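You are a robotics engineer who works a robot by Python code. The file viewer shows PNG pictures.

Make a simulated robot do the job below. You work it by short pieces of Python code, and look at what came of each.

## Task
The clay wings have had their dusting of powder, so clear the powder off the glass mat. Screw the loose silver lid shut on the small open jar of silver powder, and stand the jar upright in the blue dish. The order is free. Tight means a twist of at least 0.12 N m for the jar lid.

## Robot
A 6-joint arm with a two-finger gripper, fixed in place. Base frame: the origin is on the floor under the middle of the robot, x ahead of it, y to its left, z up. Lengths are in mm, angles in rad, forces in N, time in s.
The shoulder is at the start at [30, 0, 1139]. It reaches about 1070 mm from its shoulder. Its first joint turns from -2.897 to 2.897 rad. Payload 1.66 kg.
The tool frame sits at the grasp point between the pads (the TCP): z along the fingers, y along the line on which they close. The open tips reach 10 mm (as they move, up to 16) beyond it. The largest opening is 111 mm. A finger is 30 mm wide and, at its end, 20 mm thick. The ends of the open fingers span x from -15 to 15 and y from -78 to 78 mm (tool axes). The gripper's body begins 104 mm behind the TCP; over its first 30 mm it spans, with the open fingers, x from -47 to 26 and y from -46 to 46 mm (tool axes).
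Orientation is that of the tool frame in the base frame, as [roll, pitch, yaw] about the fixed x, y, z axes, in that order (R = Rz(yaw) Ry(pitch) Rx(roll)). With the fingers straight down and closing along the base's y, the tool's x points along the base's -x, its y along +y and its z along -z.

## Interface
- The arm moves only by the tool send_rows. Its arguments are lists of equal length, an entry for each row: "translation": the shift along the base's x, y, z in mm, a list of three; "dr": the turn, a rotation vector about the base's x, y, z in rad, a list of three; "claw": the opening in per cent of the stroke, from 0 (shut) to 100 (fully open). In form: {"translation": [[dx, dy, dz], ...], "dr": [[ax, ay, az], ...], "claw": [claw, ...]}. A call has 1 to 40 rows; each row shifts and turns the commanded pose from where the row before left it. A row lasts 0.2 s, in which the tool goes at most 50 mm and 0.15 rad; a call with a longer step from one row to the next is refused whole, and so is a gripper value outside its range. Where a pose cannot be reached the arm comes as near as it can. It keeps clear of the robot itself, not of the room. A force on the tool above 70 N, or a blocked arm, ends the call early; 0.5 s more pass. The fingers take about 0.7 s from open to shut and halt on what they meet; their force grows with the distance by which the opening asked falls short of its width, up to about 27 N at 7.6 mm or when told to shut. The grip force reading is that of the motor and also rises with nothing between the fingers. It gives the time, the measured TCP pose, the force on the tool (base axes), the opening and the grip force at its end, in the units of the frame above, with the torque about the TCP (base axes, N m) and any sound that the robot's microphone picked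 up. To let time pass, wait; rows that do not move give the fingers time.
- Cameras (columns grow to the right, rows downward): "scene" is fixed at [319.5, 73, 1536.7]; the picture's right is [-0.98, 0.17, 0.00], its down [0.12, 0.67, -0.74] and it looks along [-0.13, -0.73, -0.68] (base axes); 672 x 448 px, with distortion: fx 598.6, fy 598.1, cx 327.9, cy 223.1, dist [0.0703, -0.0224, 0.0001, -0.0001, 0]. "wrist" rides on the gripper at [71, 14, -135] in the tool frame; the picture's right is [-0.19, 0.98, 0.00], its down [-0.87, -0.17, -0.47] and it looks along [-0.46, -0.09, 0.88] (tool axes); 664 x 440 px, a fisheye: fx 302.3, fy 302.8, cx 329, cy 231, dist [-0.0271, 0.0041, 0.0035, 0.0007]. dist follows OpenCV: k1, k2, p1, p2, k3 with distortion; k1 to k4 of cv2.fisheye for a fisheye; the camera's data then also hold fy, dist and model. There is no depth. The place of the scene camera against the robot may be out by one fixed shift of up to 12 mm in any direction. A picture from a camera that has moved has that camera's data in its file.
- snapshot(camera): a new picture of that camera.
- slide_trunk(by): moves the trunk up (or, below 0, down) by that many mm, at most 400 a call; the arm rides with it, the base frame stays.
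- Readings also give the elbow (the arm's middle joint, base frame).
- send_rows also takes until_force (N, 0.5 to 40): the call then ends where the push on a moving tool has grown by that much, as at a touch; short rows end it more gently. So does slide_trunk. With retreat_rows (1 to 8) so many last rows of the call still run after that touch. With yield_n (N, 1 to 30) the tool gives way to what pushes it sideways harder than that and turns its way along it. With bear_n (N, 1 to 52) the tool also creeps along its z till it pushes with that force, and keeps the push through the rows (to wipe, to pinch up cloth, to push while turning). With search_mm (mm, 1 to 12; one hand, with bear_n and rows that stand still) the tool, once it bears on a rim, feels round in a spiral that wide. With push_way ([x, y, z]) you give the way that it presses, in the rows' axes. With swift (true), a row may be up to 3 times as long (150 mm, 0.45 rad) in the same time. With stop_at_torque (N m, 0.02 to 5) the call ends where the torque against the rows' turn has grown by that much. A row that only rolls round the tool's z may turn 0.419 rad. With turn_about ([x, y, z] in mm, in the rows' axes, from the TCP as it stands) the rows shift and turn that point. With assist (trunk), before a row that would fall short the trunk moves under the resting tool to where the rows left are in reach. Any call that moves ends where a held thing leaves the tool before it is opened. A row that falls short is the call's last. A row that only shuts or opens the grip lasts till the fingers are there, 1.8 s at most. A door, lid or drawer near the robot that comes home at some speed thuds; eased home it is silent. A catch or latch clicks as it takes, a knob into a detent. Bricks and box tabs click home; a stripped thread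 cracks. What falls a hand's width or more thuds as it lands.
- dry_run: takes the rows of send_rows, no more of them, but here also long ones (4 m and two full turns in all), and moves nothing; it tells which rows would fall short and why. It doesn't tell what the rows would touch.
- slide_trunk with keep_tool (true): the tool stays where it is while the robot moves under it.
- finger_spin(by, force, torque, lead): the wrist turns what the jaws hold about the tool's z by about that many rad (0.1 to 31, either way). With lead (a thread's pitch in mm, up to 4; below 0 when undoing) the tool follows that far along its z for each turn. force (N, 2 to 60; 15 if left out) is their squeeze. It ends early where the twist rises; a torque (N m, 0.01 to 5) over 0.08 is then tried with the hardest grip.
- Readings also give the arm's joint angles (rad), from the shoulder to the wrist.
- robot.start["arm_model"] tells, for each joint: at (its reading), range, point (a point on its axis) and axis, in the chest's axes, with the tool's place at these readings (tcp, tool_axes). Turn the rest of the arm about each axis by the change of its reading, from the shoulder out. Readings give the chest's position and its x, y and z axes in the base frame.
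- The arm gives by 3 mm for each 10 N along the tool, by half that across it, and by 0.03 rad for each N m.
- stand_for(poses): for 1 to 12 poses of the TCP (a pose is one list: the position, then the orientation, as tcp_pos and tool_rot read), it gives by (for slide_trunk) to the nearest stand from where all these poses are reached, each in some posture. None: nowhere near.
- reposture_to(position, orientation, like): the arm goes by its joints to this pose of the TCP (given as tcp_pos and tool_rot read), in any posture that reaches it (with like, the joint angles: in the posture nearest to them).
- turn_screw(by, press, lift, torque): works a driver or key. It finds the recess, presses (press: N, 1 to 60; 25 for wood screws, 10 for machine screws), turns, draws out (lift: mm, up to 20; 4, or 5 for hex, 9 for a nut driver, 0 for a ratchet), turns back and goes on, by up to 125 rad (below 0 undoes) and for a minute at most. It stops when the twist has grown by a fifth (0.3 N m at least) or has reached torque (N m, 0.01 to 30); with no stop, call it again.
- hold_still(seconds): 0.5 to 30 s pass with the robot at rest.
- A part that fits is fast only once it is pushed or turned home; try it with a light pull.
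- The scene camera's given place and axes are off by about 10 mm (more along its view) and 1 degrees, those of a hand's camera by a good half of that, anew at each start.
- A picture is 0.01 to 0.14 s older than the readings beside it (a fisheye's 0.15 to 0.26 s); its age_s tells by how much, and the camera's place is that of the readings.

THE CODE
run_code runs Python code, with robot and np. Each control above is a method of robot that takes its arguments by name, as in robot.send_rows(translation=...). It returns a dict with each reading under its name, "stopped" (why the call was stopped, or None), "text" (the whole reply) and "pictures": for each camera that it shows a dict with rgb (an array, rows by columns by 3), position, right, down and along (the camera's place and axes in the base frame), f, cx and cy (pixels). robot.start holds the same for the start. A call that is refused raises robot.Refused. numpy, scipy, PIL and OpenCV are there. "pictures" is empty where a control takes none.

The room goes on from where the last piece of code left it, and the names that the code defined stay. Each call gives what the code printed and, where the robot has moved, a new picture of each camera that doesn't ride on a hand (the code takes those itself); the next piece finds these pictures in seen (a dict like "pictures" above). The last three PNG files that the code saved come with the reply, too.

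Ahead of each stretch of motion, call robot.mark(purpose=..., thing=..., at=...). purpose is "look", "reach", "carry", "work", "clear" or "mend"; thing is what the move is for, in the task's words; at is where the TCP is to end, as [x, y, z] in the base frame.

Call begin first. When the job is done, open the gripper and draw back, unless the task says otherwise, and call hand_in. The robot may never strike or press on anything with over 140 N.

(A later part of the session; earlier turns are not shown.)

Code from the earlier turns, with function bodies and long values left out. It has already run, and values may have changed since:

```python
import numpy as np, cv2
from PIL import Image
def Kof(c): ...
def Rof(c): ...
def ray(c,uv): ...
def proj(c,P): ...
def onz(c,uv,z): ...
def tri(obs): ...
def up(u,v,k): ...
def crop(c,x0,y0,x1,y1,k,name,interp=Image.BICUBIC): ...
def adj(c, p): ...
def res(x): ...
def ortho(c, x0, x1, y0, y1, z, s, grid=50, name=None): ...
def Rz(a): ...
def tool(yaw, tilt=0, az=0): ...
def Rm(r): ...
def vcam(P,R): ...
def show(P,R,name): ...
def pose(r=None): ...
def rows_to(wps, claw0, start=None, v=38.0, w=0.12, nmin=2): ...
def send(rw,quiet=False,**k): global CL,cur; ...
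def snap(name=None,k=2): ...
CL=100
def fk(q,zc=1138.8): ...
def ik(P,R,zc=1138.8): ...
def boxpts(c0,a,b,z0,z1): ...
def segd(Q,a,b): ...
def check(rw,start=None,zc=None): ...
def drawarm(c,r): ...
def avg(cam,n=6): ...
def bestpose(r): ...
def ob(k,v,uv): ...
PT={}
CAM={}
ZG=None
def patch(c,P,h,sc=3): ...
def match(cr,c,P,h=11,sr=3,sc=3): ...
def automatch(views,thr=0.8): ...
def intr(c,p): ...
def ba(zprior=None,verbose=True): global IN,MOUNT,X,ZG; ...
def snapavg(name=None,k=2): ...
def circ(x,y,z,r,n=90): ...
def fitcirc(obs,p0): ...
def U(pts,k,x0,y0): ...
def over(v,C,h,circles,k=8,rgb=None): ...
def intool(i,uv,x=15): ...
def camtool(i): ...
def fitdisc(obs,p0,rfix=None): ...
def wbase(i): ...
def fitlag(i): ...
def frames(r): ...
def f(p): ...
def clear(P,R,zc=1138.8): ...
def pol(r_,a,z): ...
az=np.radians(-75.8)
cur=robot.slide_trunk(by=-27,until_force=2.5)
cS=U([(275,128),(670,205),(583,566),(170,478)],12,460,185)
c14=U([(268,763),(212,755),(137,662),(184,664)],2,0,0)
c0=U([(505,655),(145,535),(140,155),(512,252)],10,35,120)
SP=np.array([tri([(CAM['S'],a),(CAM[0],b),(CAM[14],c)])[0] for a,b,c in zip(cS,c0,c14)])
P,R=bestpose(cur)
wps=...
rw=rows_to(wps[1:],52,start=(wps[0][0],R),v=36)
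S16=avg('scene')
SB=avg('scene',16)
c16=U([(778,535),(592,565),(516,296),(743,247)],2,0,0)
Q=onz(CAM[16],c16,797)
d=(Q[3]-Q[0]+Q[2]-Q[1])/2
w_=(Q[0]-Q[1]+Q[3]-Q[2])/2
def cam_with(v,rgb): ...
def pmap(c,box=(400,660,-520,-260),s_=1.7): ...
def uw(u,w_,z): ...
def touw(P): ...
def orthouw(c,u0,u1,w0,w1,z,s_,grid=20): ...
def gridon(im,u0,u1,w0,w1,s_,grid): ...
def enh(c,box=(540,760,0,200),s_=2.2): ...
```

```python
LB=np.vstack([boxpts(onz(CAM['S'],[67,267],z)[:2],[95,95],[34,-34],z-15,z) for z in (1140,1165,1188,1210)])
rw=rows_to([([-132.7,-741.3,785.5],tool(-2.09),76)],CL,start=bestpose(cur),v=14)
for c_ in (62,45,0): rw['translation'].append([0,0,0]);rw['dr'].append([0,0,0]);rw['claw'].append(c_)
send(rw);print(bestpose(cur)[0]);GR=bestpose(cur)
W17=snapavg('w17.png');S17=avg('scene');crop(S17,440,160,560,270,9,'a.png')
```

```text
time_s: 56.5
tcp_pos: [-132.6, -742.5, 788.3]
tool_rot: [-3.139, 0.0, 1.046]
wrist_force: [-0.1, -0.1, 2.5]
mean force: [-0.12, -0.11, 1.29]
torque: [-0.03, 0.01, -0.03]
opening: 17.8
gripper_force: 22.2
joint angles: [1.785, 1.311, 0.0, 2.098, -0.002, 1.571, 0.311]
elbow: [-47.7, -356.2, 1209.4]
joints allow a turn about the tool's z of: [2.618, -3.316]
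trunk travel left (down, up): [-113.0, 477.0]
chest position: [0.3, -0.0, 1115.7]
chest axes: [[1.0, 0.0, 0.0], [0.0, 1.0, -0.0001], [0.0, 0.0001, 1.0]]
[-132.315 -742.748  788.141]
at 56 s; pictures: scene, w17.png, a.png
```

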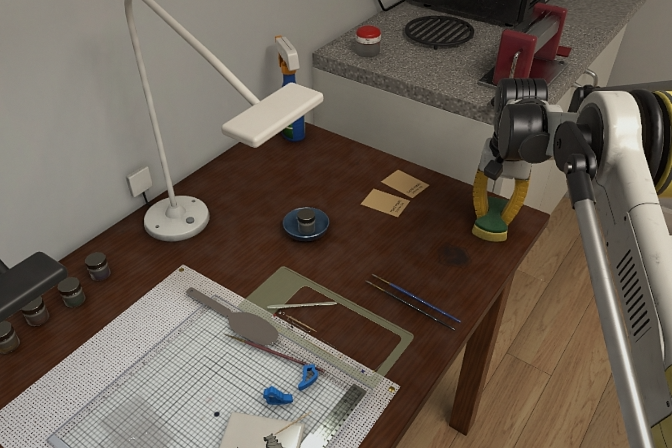

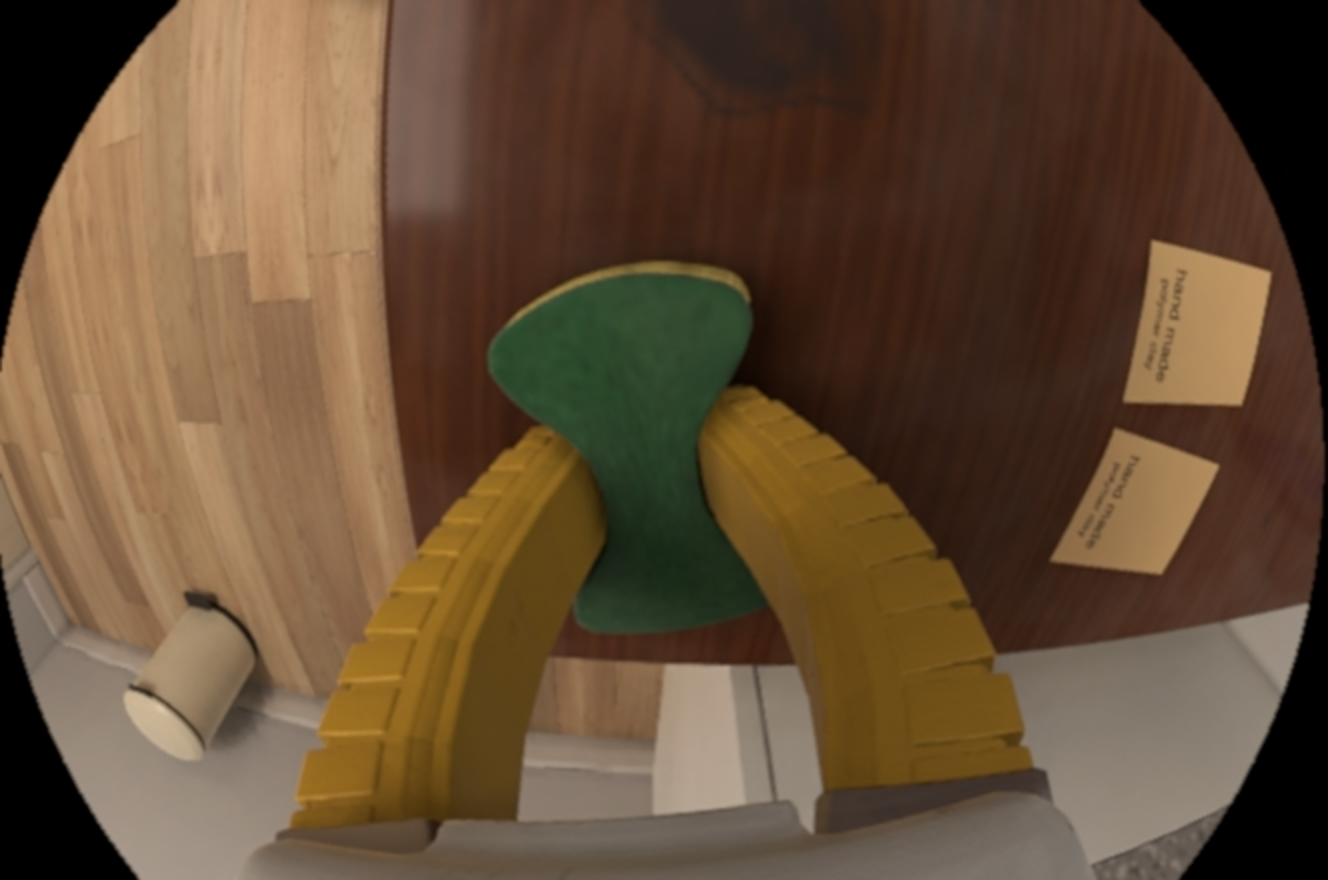

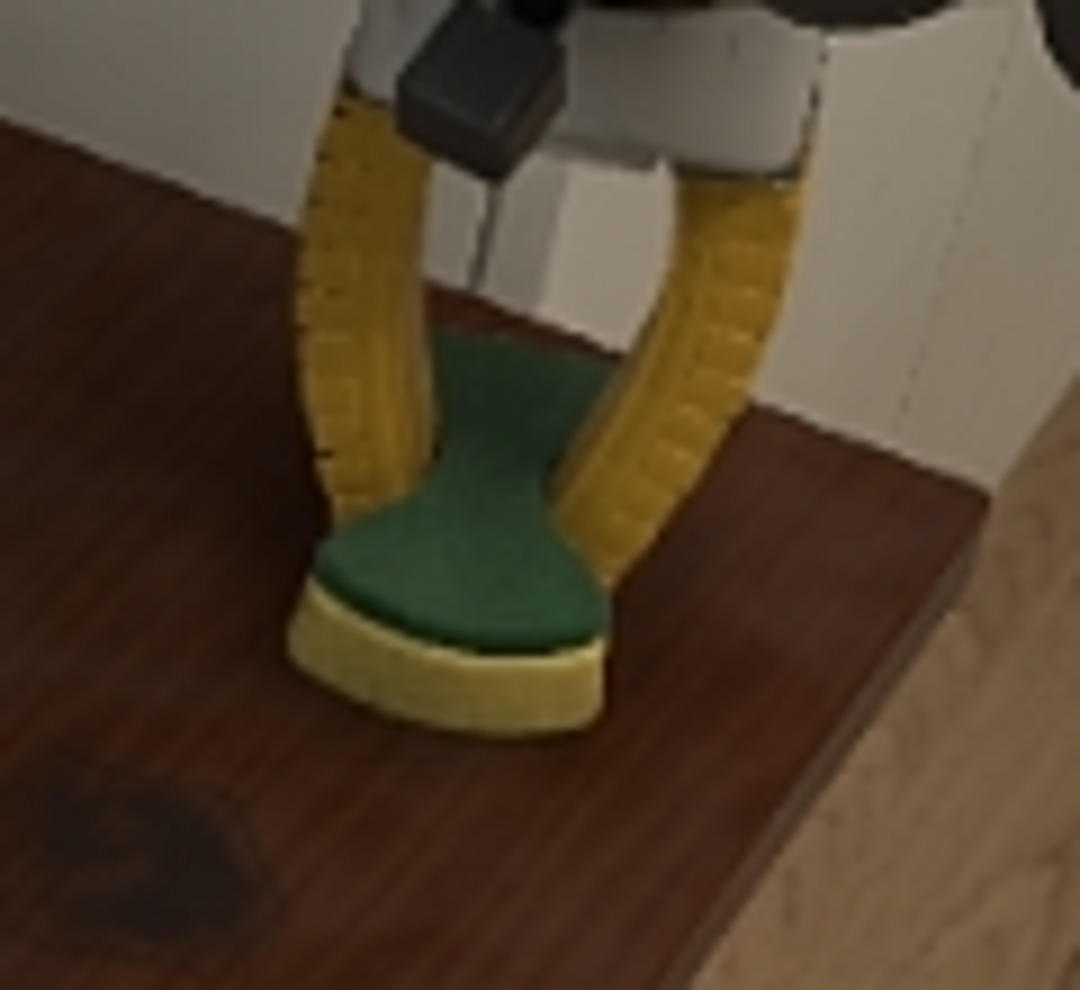

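```python
YW=-2.536
C0=uw(654,83.3,0);AX=np.array([np.cos(np.radians(-55.3)),np.sin(np.radians(-55.3)),0]);LAT=np.array([-AX[1],AX[0],0])
Pst=C0-60*AX+[0,0,799];print(Pst,touw(Pst))
robot.mark(purpose='carry',thing='the sponge',at=Pst.round().tolist())
P,R=bestpose(cur);st=(P-[0,0,.7],R)
wps=[([-128,-735,818],tool(-2.09),14),(pol(660,-94,832),tool(-2.2),14),(pol(585,-76,832),tool(-2.38),14),(pol(578,-58,831),tool(YW),14),(pol(582,-46,824),tool(YW),14),(Pst,tool(YW),14)]
rw=rows_to(wps,0,start=st,v=38);print(len(rw['claw']),check(rw,st),robot.dry_run(**rw)['text'])
send(rw);print(bestpose(cur)[0])
W18=snapavg('w18.png');S18=avg('scene');crop(S18,40,310,240,448,6,'a.png')
```

```text
[ 487.193 -354.217  799.   ] [594.967  94.028 799.   ]
22 [[219, 393], [224, 389], [230, 378], [213, 364], [181, 350], [157, 337], [135, 325], [116, 312], [88, 299], [67, 287], [57, 275], [56, 263], [56, 233], [56, 203], [57, 172], [56, 136], [46, 100], [46, 67], [61, 38], [86, 25], [110, 33], [122, 39]] every row is in reach
time_s: 61.3
tcp_pos: [487.0, -354.2, 799.5]
tool_rot: [3.137, 0.002, 0.611]
wrist_force: [-0.5, 0.0, 0.9]
torque: [-0.02, -0.03, -0.03]
opening: 20.4
gripper_force: 17.7
joint angles: [0.654, 0.916, 0.0, 2.592, -0.003, 1.567, 1.874]
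elbow: [263.1, -183.4, 1344.9]
joints allow a turn about the tool's z of: [1.047, -4.887]
trunk travel left (down, up): [-113.0, 477.0]
chest position: [0.2, -0.0, 1115.7]
chest axes: [[1.0, 0.0, 0.0001], [0.0, 1.0, -0.0001], [-0.0001, 0.0001, 1.0]]
[ 487.955 -353.163  799.239]
at 61 s; pictures: scene, w18.png, a.png
```

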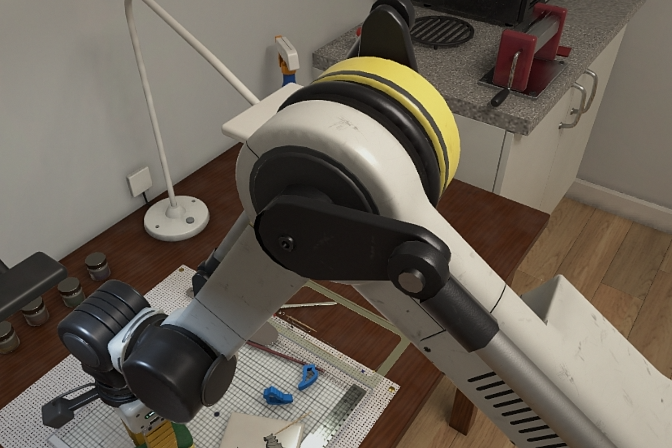

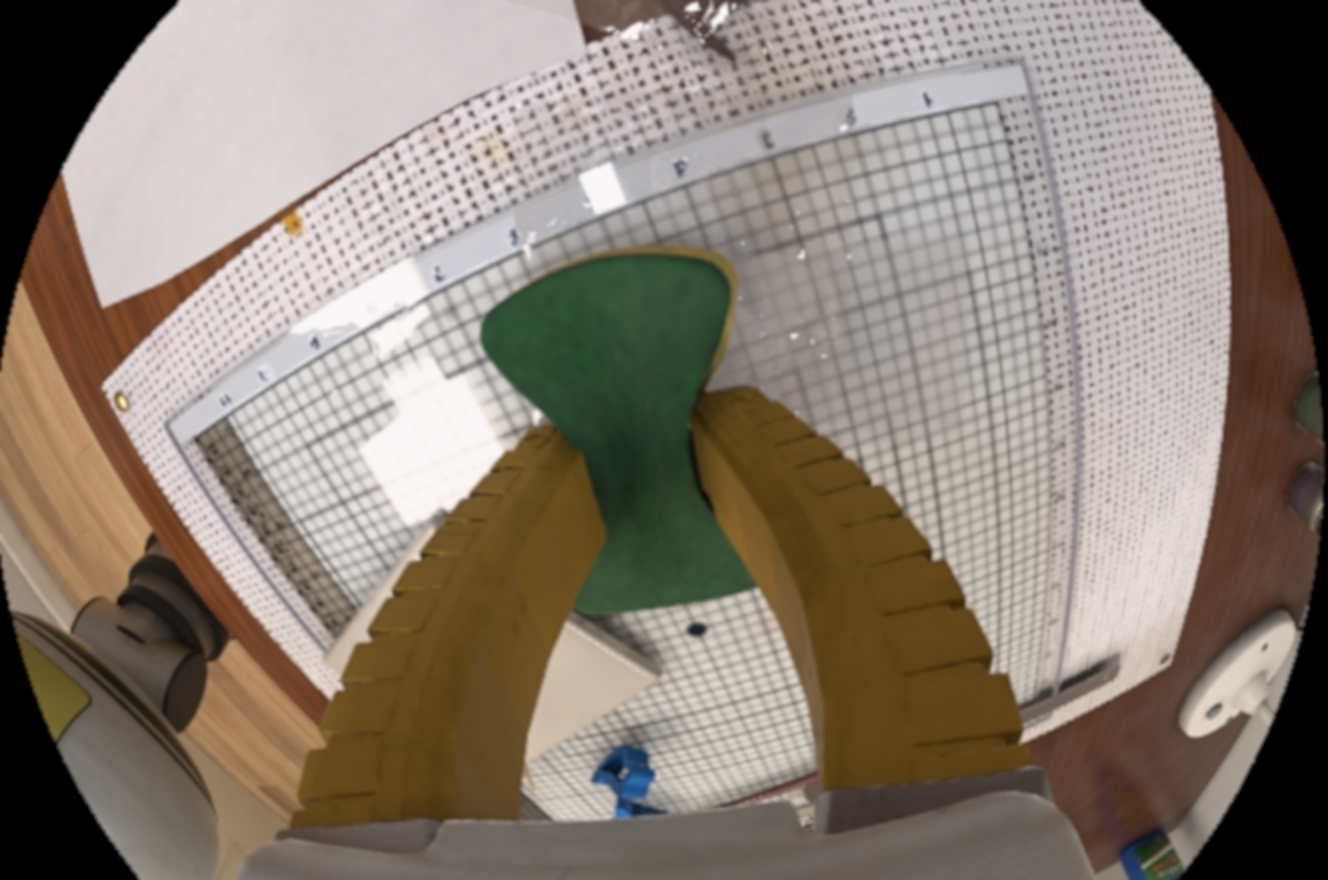

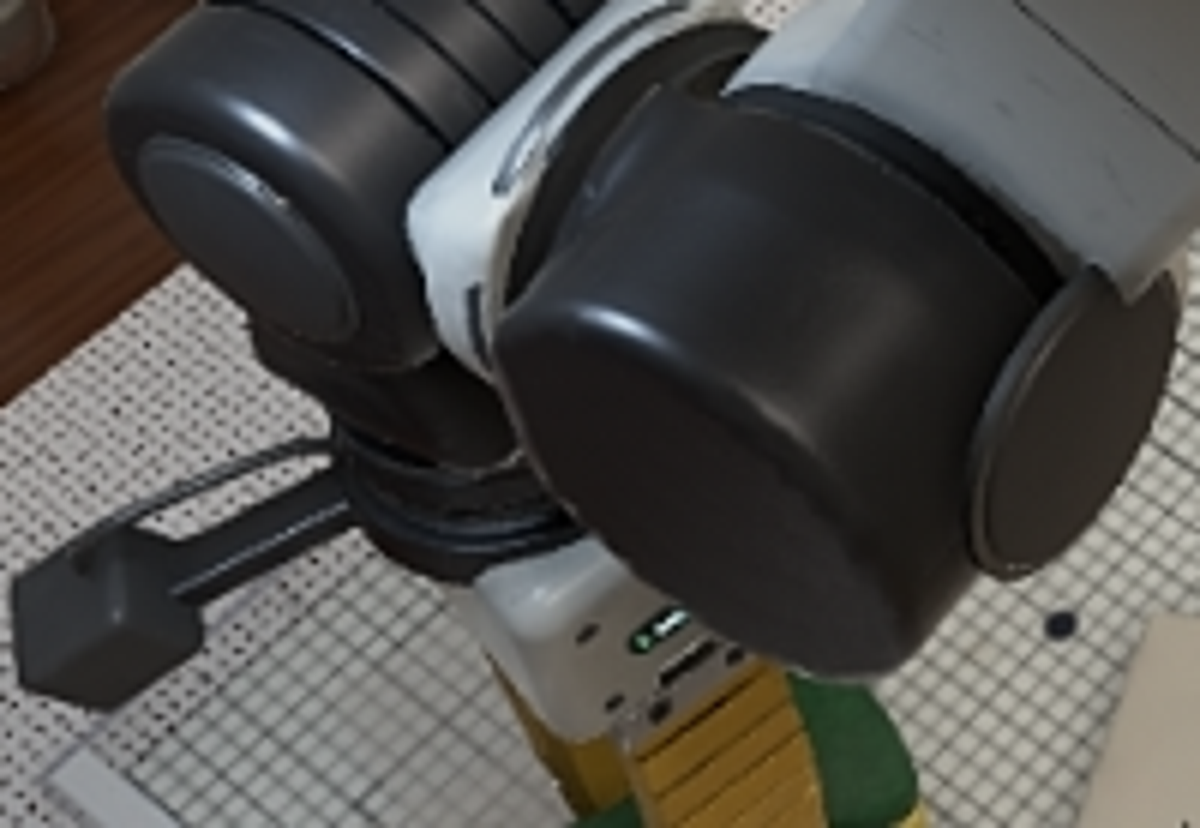

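```python
def stroke(vec,n):
    w_=np.sin(np.pi*(np.arange(n)+.5)/n)**.6;w_/=w_.sum();return [(np.array(vec)*a).tolist() for a in w_]
Pend=C0+58*AX+[0,0,792]
robot.mark(purpose='work',thing='the powder on the glass mat',at=Pend.round().tolist())
tr=[[0,0,-3],[0,0,-2],[0,0,0],[0,0,0]]+stroke(118*AX,10)
send(dict(translation=tr,dr=[[0,0,0]]*len(tr),claw=[14,14,5,5]+[5]*10),bear_n=8);print(touw(bestpose(cur)[0]))
W19=snapavg('w19.png');S19=avg('scene');crop(S19,40,310,240,448,6,'a.png')
Image.fromarray(np.hstack([enh(CAM[18]),enh(CAM[19]),enh(cam_with('S',S19['rgb']))])).save('b.png')
```

```text
time_s: 67.2
tcp_pos: [554.8, -448.8, 784.9]
tool_rot: [3.139, 0.0, 0.611]
wrist_force: [-1.3, 0.5, 7.4]
torque: [0.01, -0.03, 0.0]
opening: 19.3
gripper_force: 26.0
joint angles: [0.709, 1.138, 0.0, 2.33, 0.0, 1.567, 1.822]
elbow: [288.6, -221.2, 1271.4]
joints allow a turn about the tool's z of: [1.047, -4.712]
trunk travel left (down, up): [-113.0, 477.0]
chest position: [-0.1, 0.2, 1115.7]
chest axes: [[1.0, 0.0, 0.0004], [0.0, 1.0, -0.0003], [-0.0004, 0.0003, 1.0]]
[710.26   74.375 784.891]
at 67 s; pictures: scene, w19.png, a.png, b.png
```

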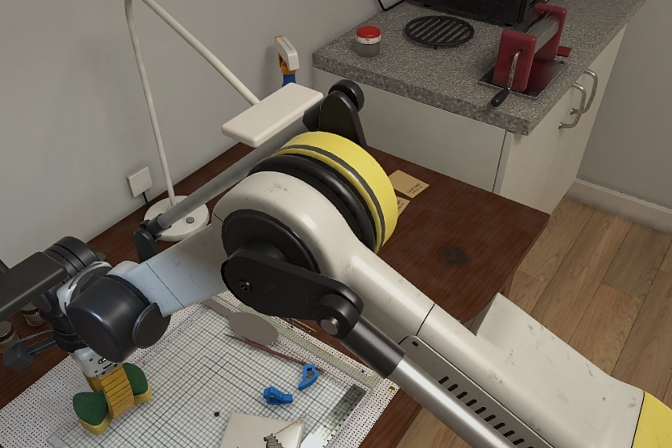

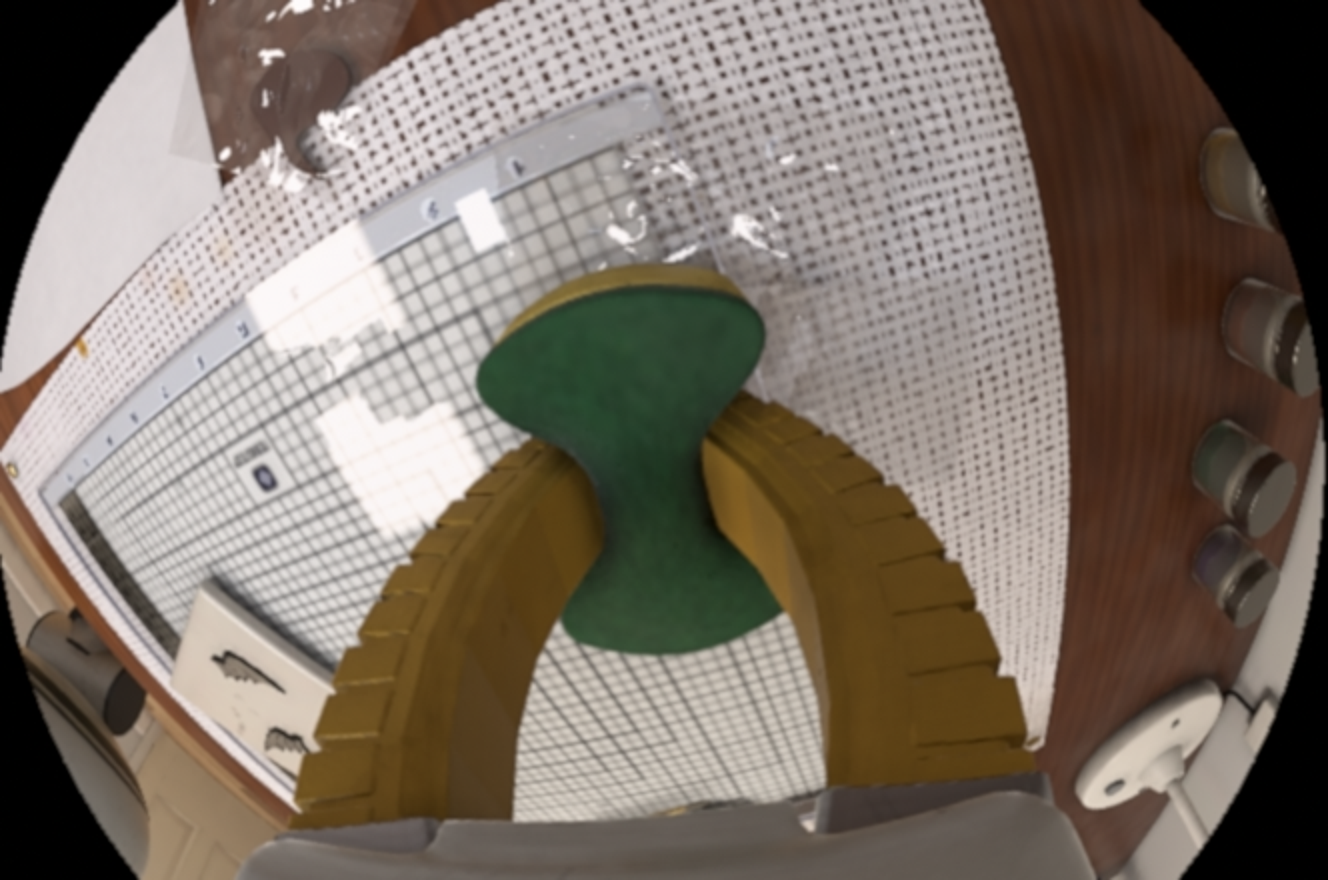

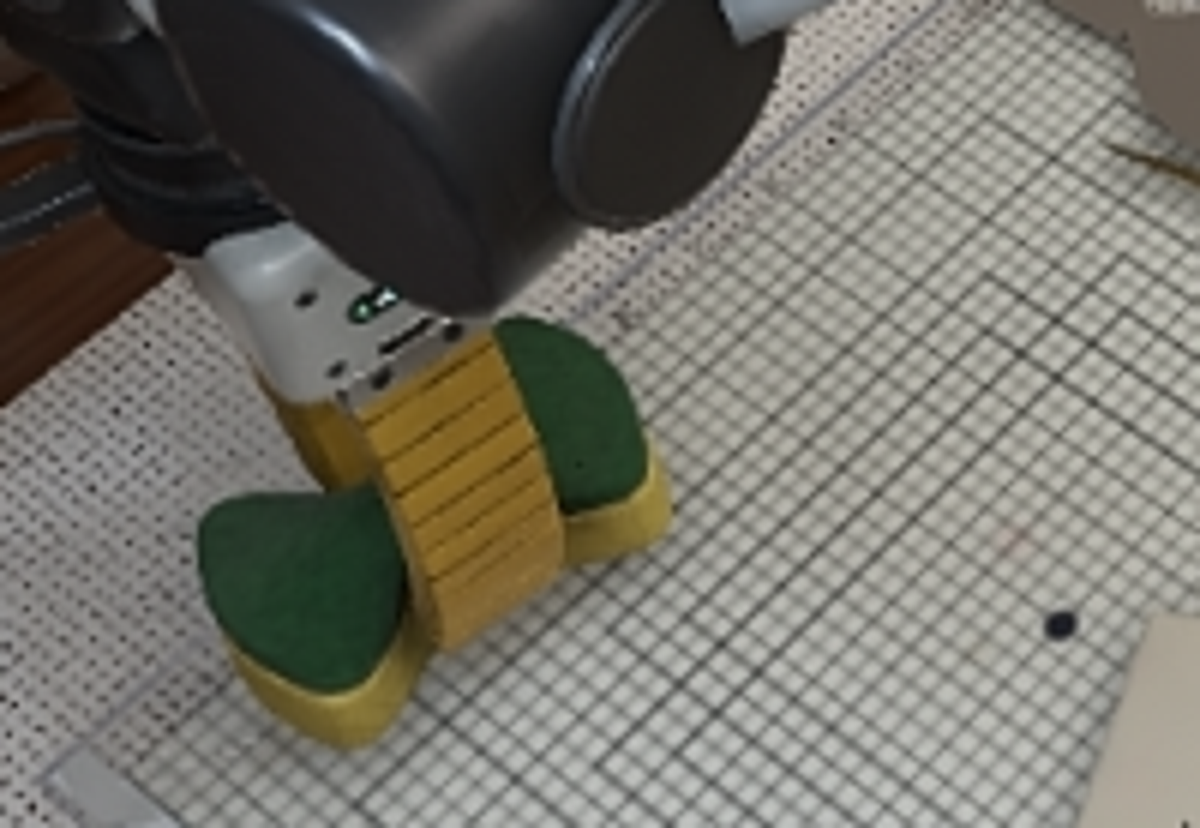

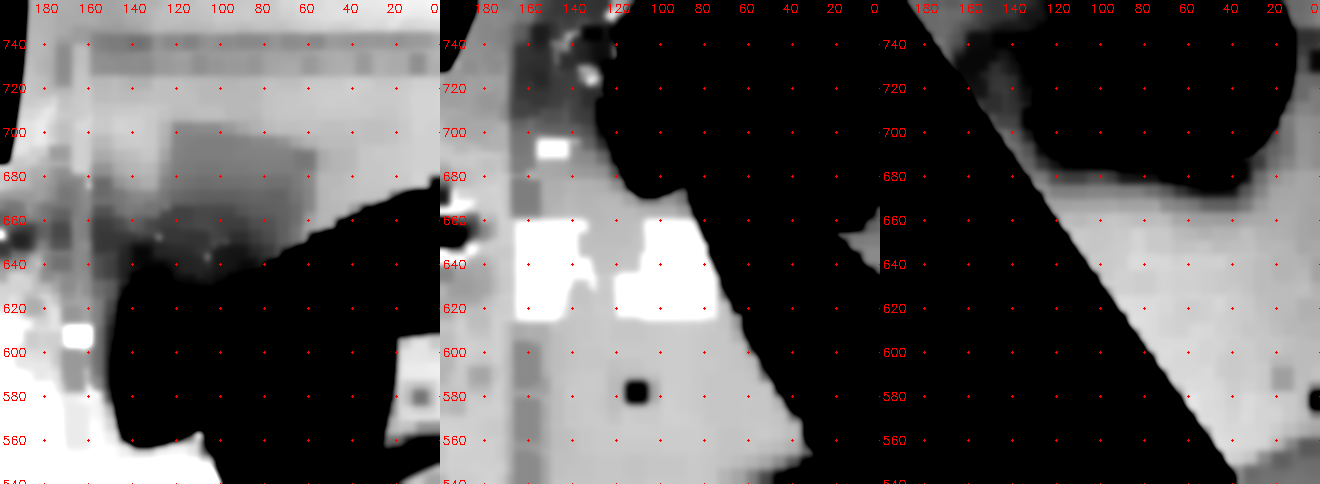

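```python
for v,d in {18:dict(spot=(697,629),pin2=(1165,659)),19:{}}.items():
    for k,uv in d.items(): ob(k,v,up(*uv,2))
box=(540,880,-40,240)
def st_(im,lo=100,hi=230): return np.clip((im.astype(float)-lo)/(hi-lo)*255,0,255).astype(np.uint8)
Image.fromarray(np.hstack([gridon(st_(orthouw(CAM[v],*box,ZG+2,2.4,0)),*box,2.4,20) for v in (8,19)])).save('a.png')
Image.fromarray(np.hstack([gridon(st_(orthouw(c,*box,ZG+2,2.4,0),80,210),*box,2.4,20) for c in (cam_with('S',SB['rgb']),cam_with('S',S19['rgb']))])).save('b.png')
crop(st_(W19['rgb']),220,20,540,320,4,'c.png')
```

```text
at 67 s; pictures: a.png, b.png, c.png
```

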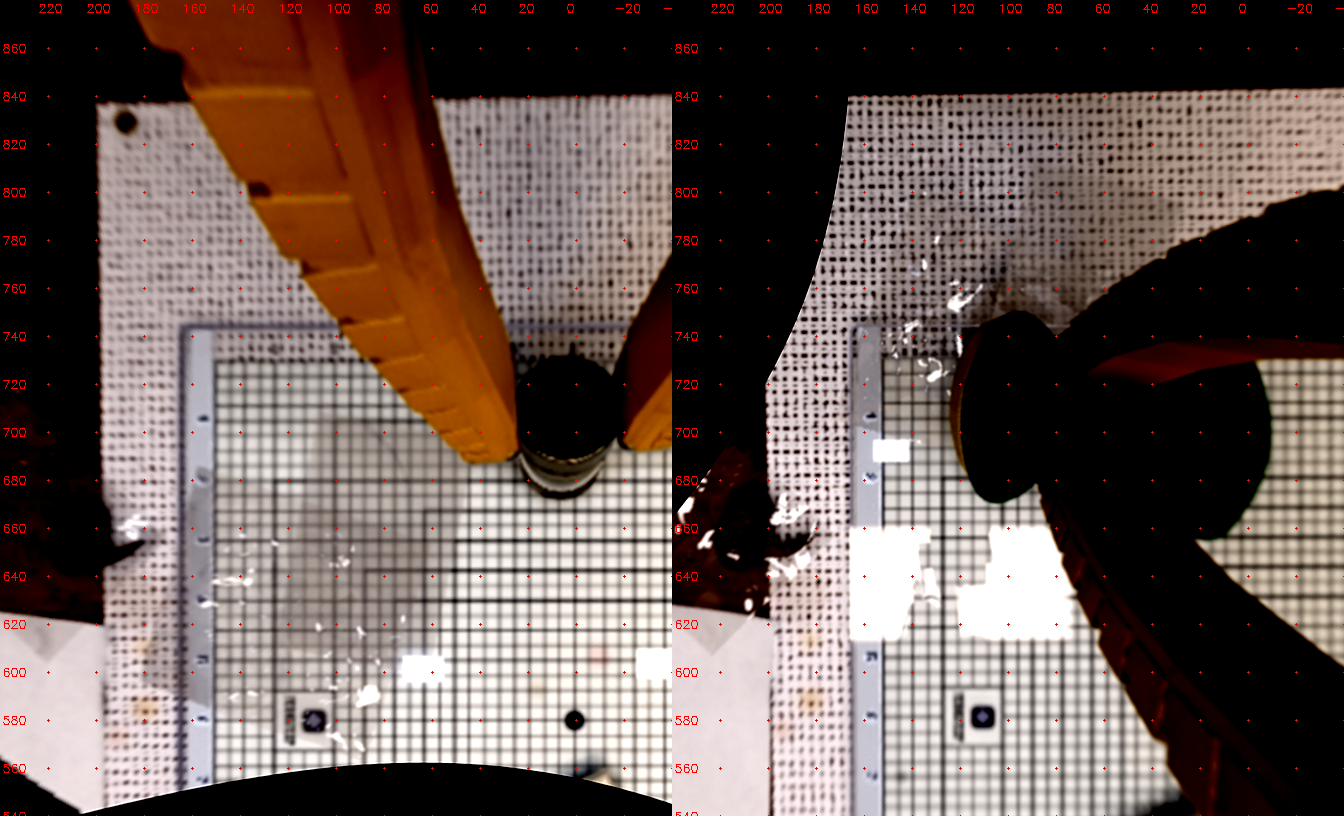

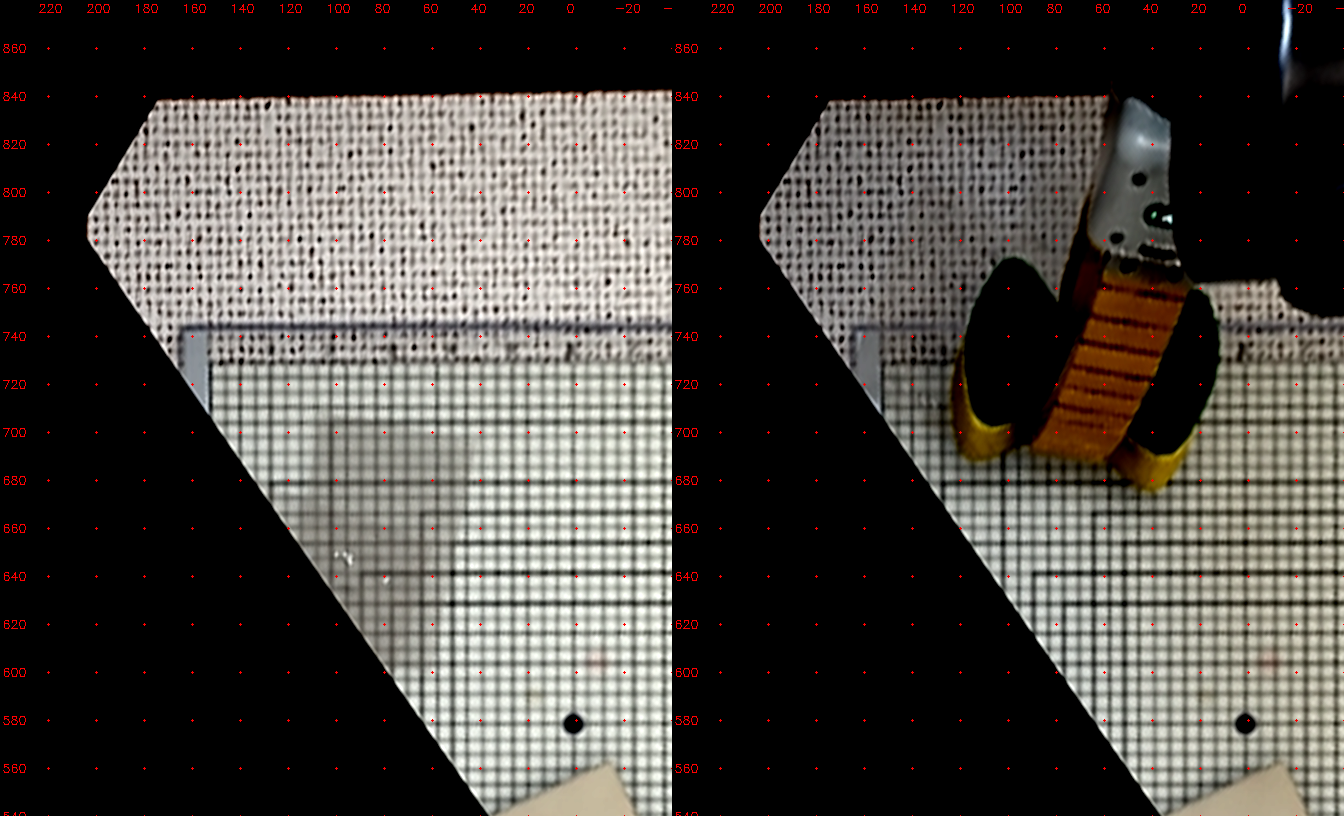

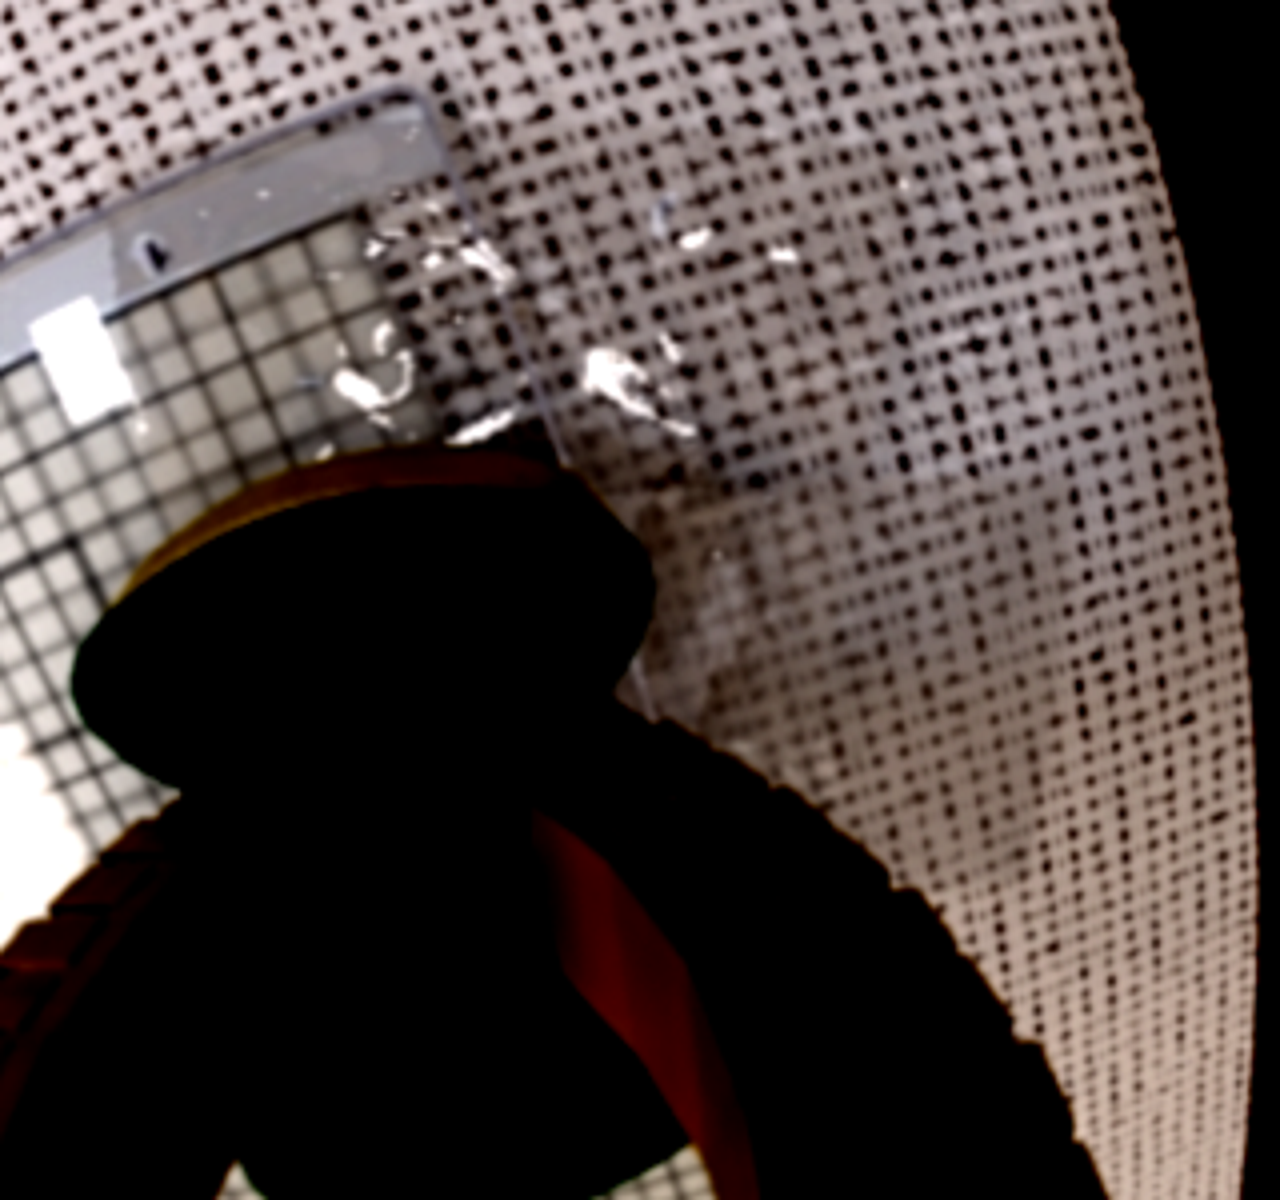

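```python
back=uw(-108,8,0)
robot.mark(purpose='mend',thing='the clear plastic bags on the glass mat',at=(bestpose(cur)[0]+back).round().tolist())
tr=stroke(back,11)+[[0,0,0]]
send(dict(translation=tr,dr=[[0,0,0]]*len(tr),claw=[5]*len(tr)),bear_n=8);print(touw(bestpose(cur)[0]))
W20=snapavg('w20.png');S20=avg('scene')
Image.fromarray(np.vstack([np.hstack([enh(CAM[8]),enh(CAM[20]),enh(CAM[18])]),np.hstack([enh(cam_with('S',SB['rgb'])),enh(cam_with('S',S20['rgb'])),enh(cam_with('S',S18['rgb']))])])).save('b.png')
```

```text
time_s: 69.9
tcp_pos: [484.1, -368.6, 782.7]
tool_rot: [3.135, -0.001, 0.61]
wrist_force: [1.6, -0.6, 8.5]
torque: [-0.05, -0.05, 0.04]
opening: 20.8
gripper_force: 25.3
joint angles: [0.681, 0.962, 0.0, 2.604, -0.002, 1.564, 1.85]
elbow: [268.7, -192.9, 1330.3]
joints allow a turn about the tool's z of: [1.047, -4.712]
trunk travel left (down, up): [-113.0, 477.0]
chest position: [-0.1, 0.2, 1115.7]
chest axes: [[1.0, 0.0, 0.0004], [0.0, 1.0, -0.0003], [-0.0004, 0.0003, 1.0]]
[603.487  81.723 782.896]
at 70 s; pictures: scene, w20.png, b.png
```

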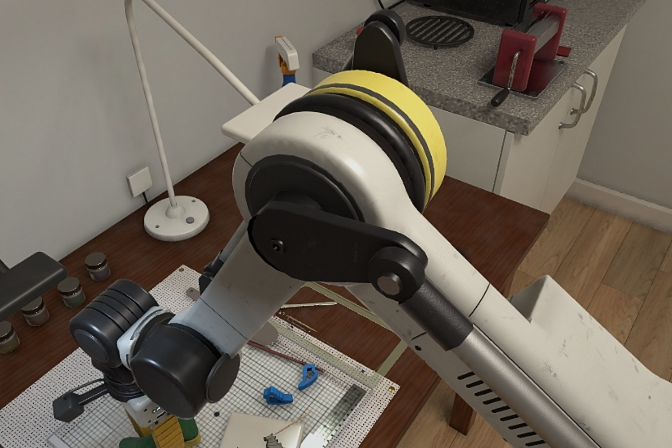

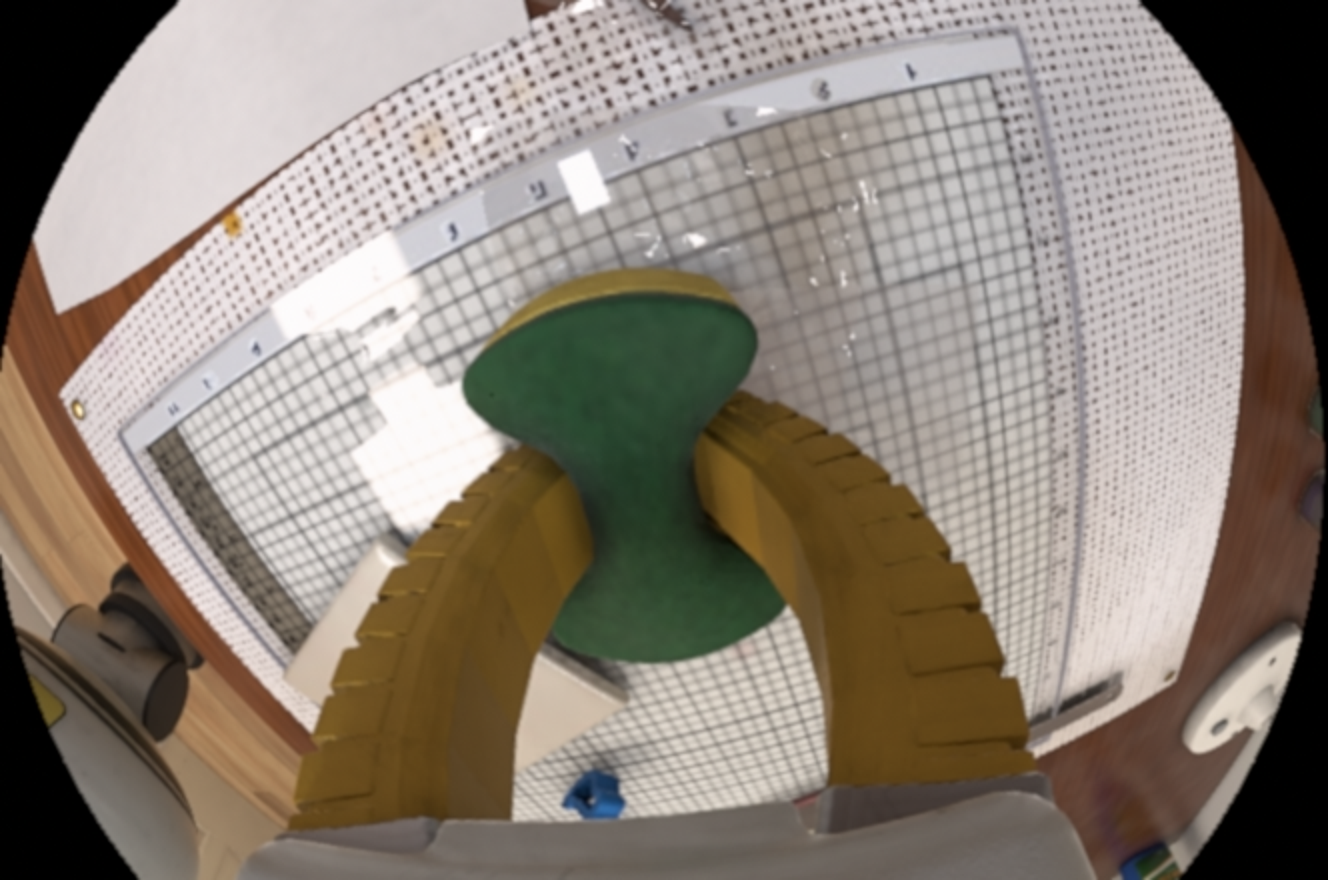

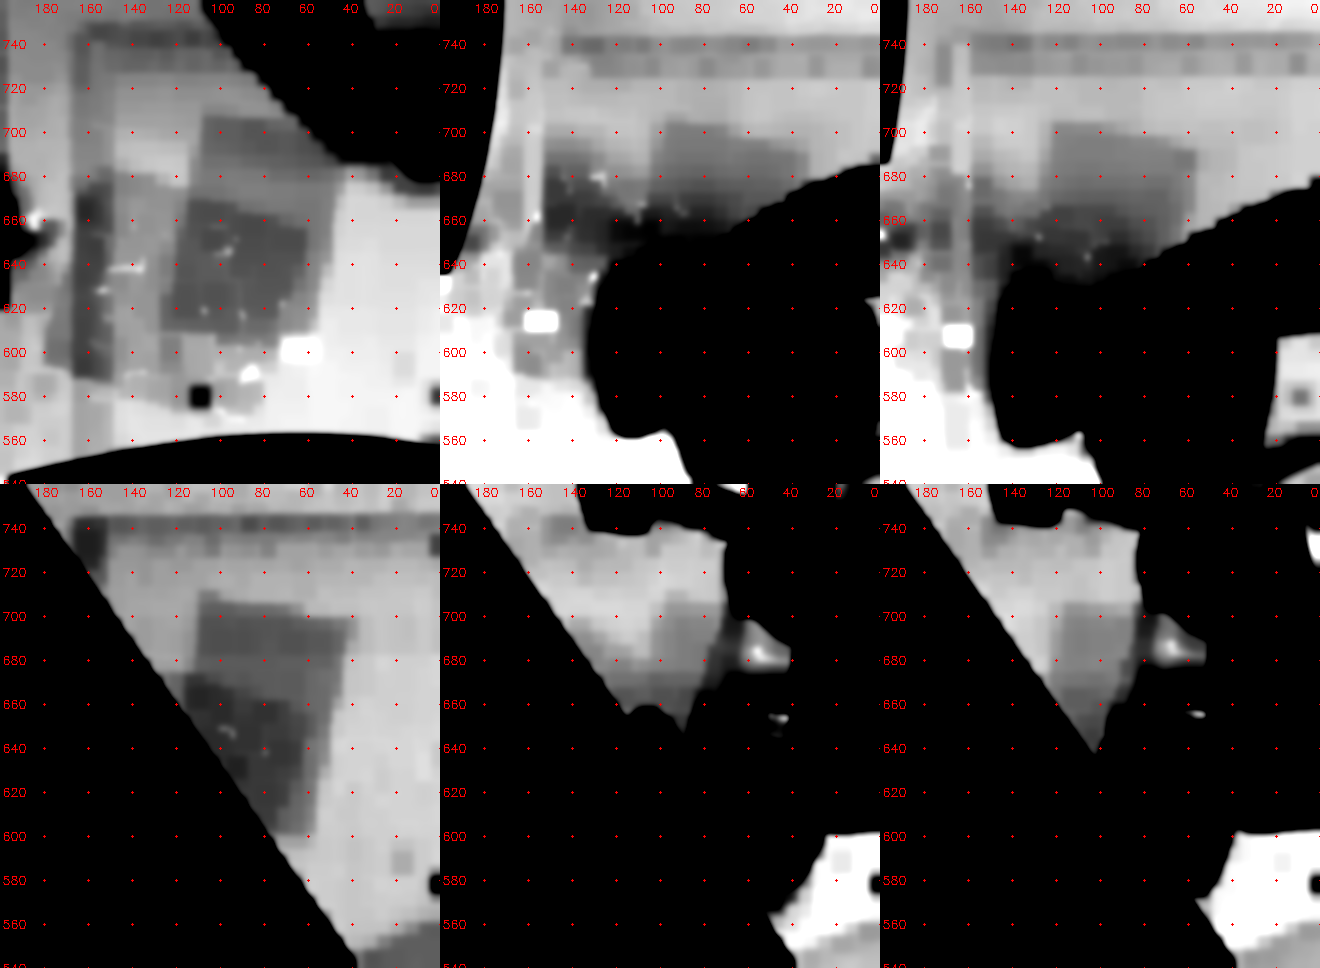

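```python
box=(400,760,-180,180)
Image.fromarray(np.hstack([orthouw(c,*box,ZG+1,1.9,0) for c in (CAM[2],CAM[10])])).save('a.png')
Image.fromarray(np.hstack([orthouw(c,*box,ZG+1,1.9,0) for c in (CAM[20],CAM[19])])).save('b.png')
Image.fromarray(np.hstack([orthouw(c,*box,ZG+1,1.9,0) for c in (cam_with('S',SB['rgb']),CAM[8])])).save('c.png')
```

```text
at 70 s; pictures: a.png, b.png, c.png
```

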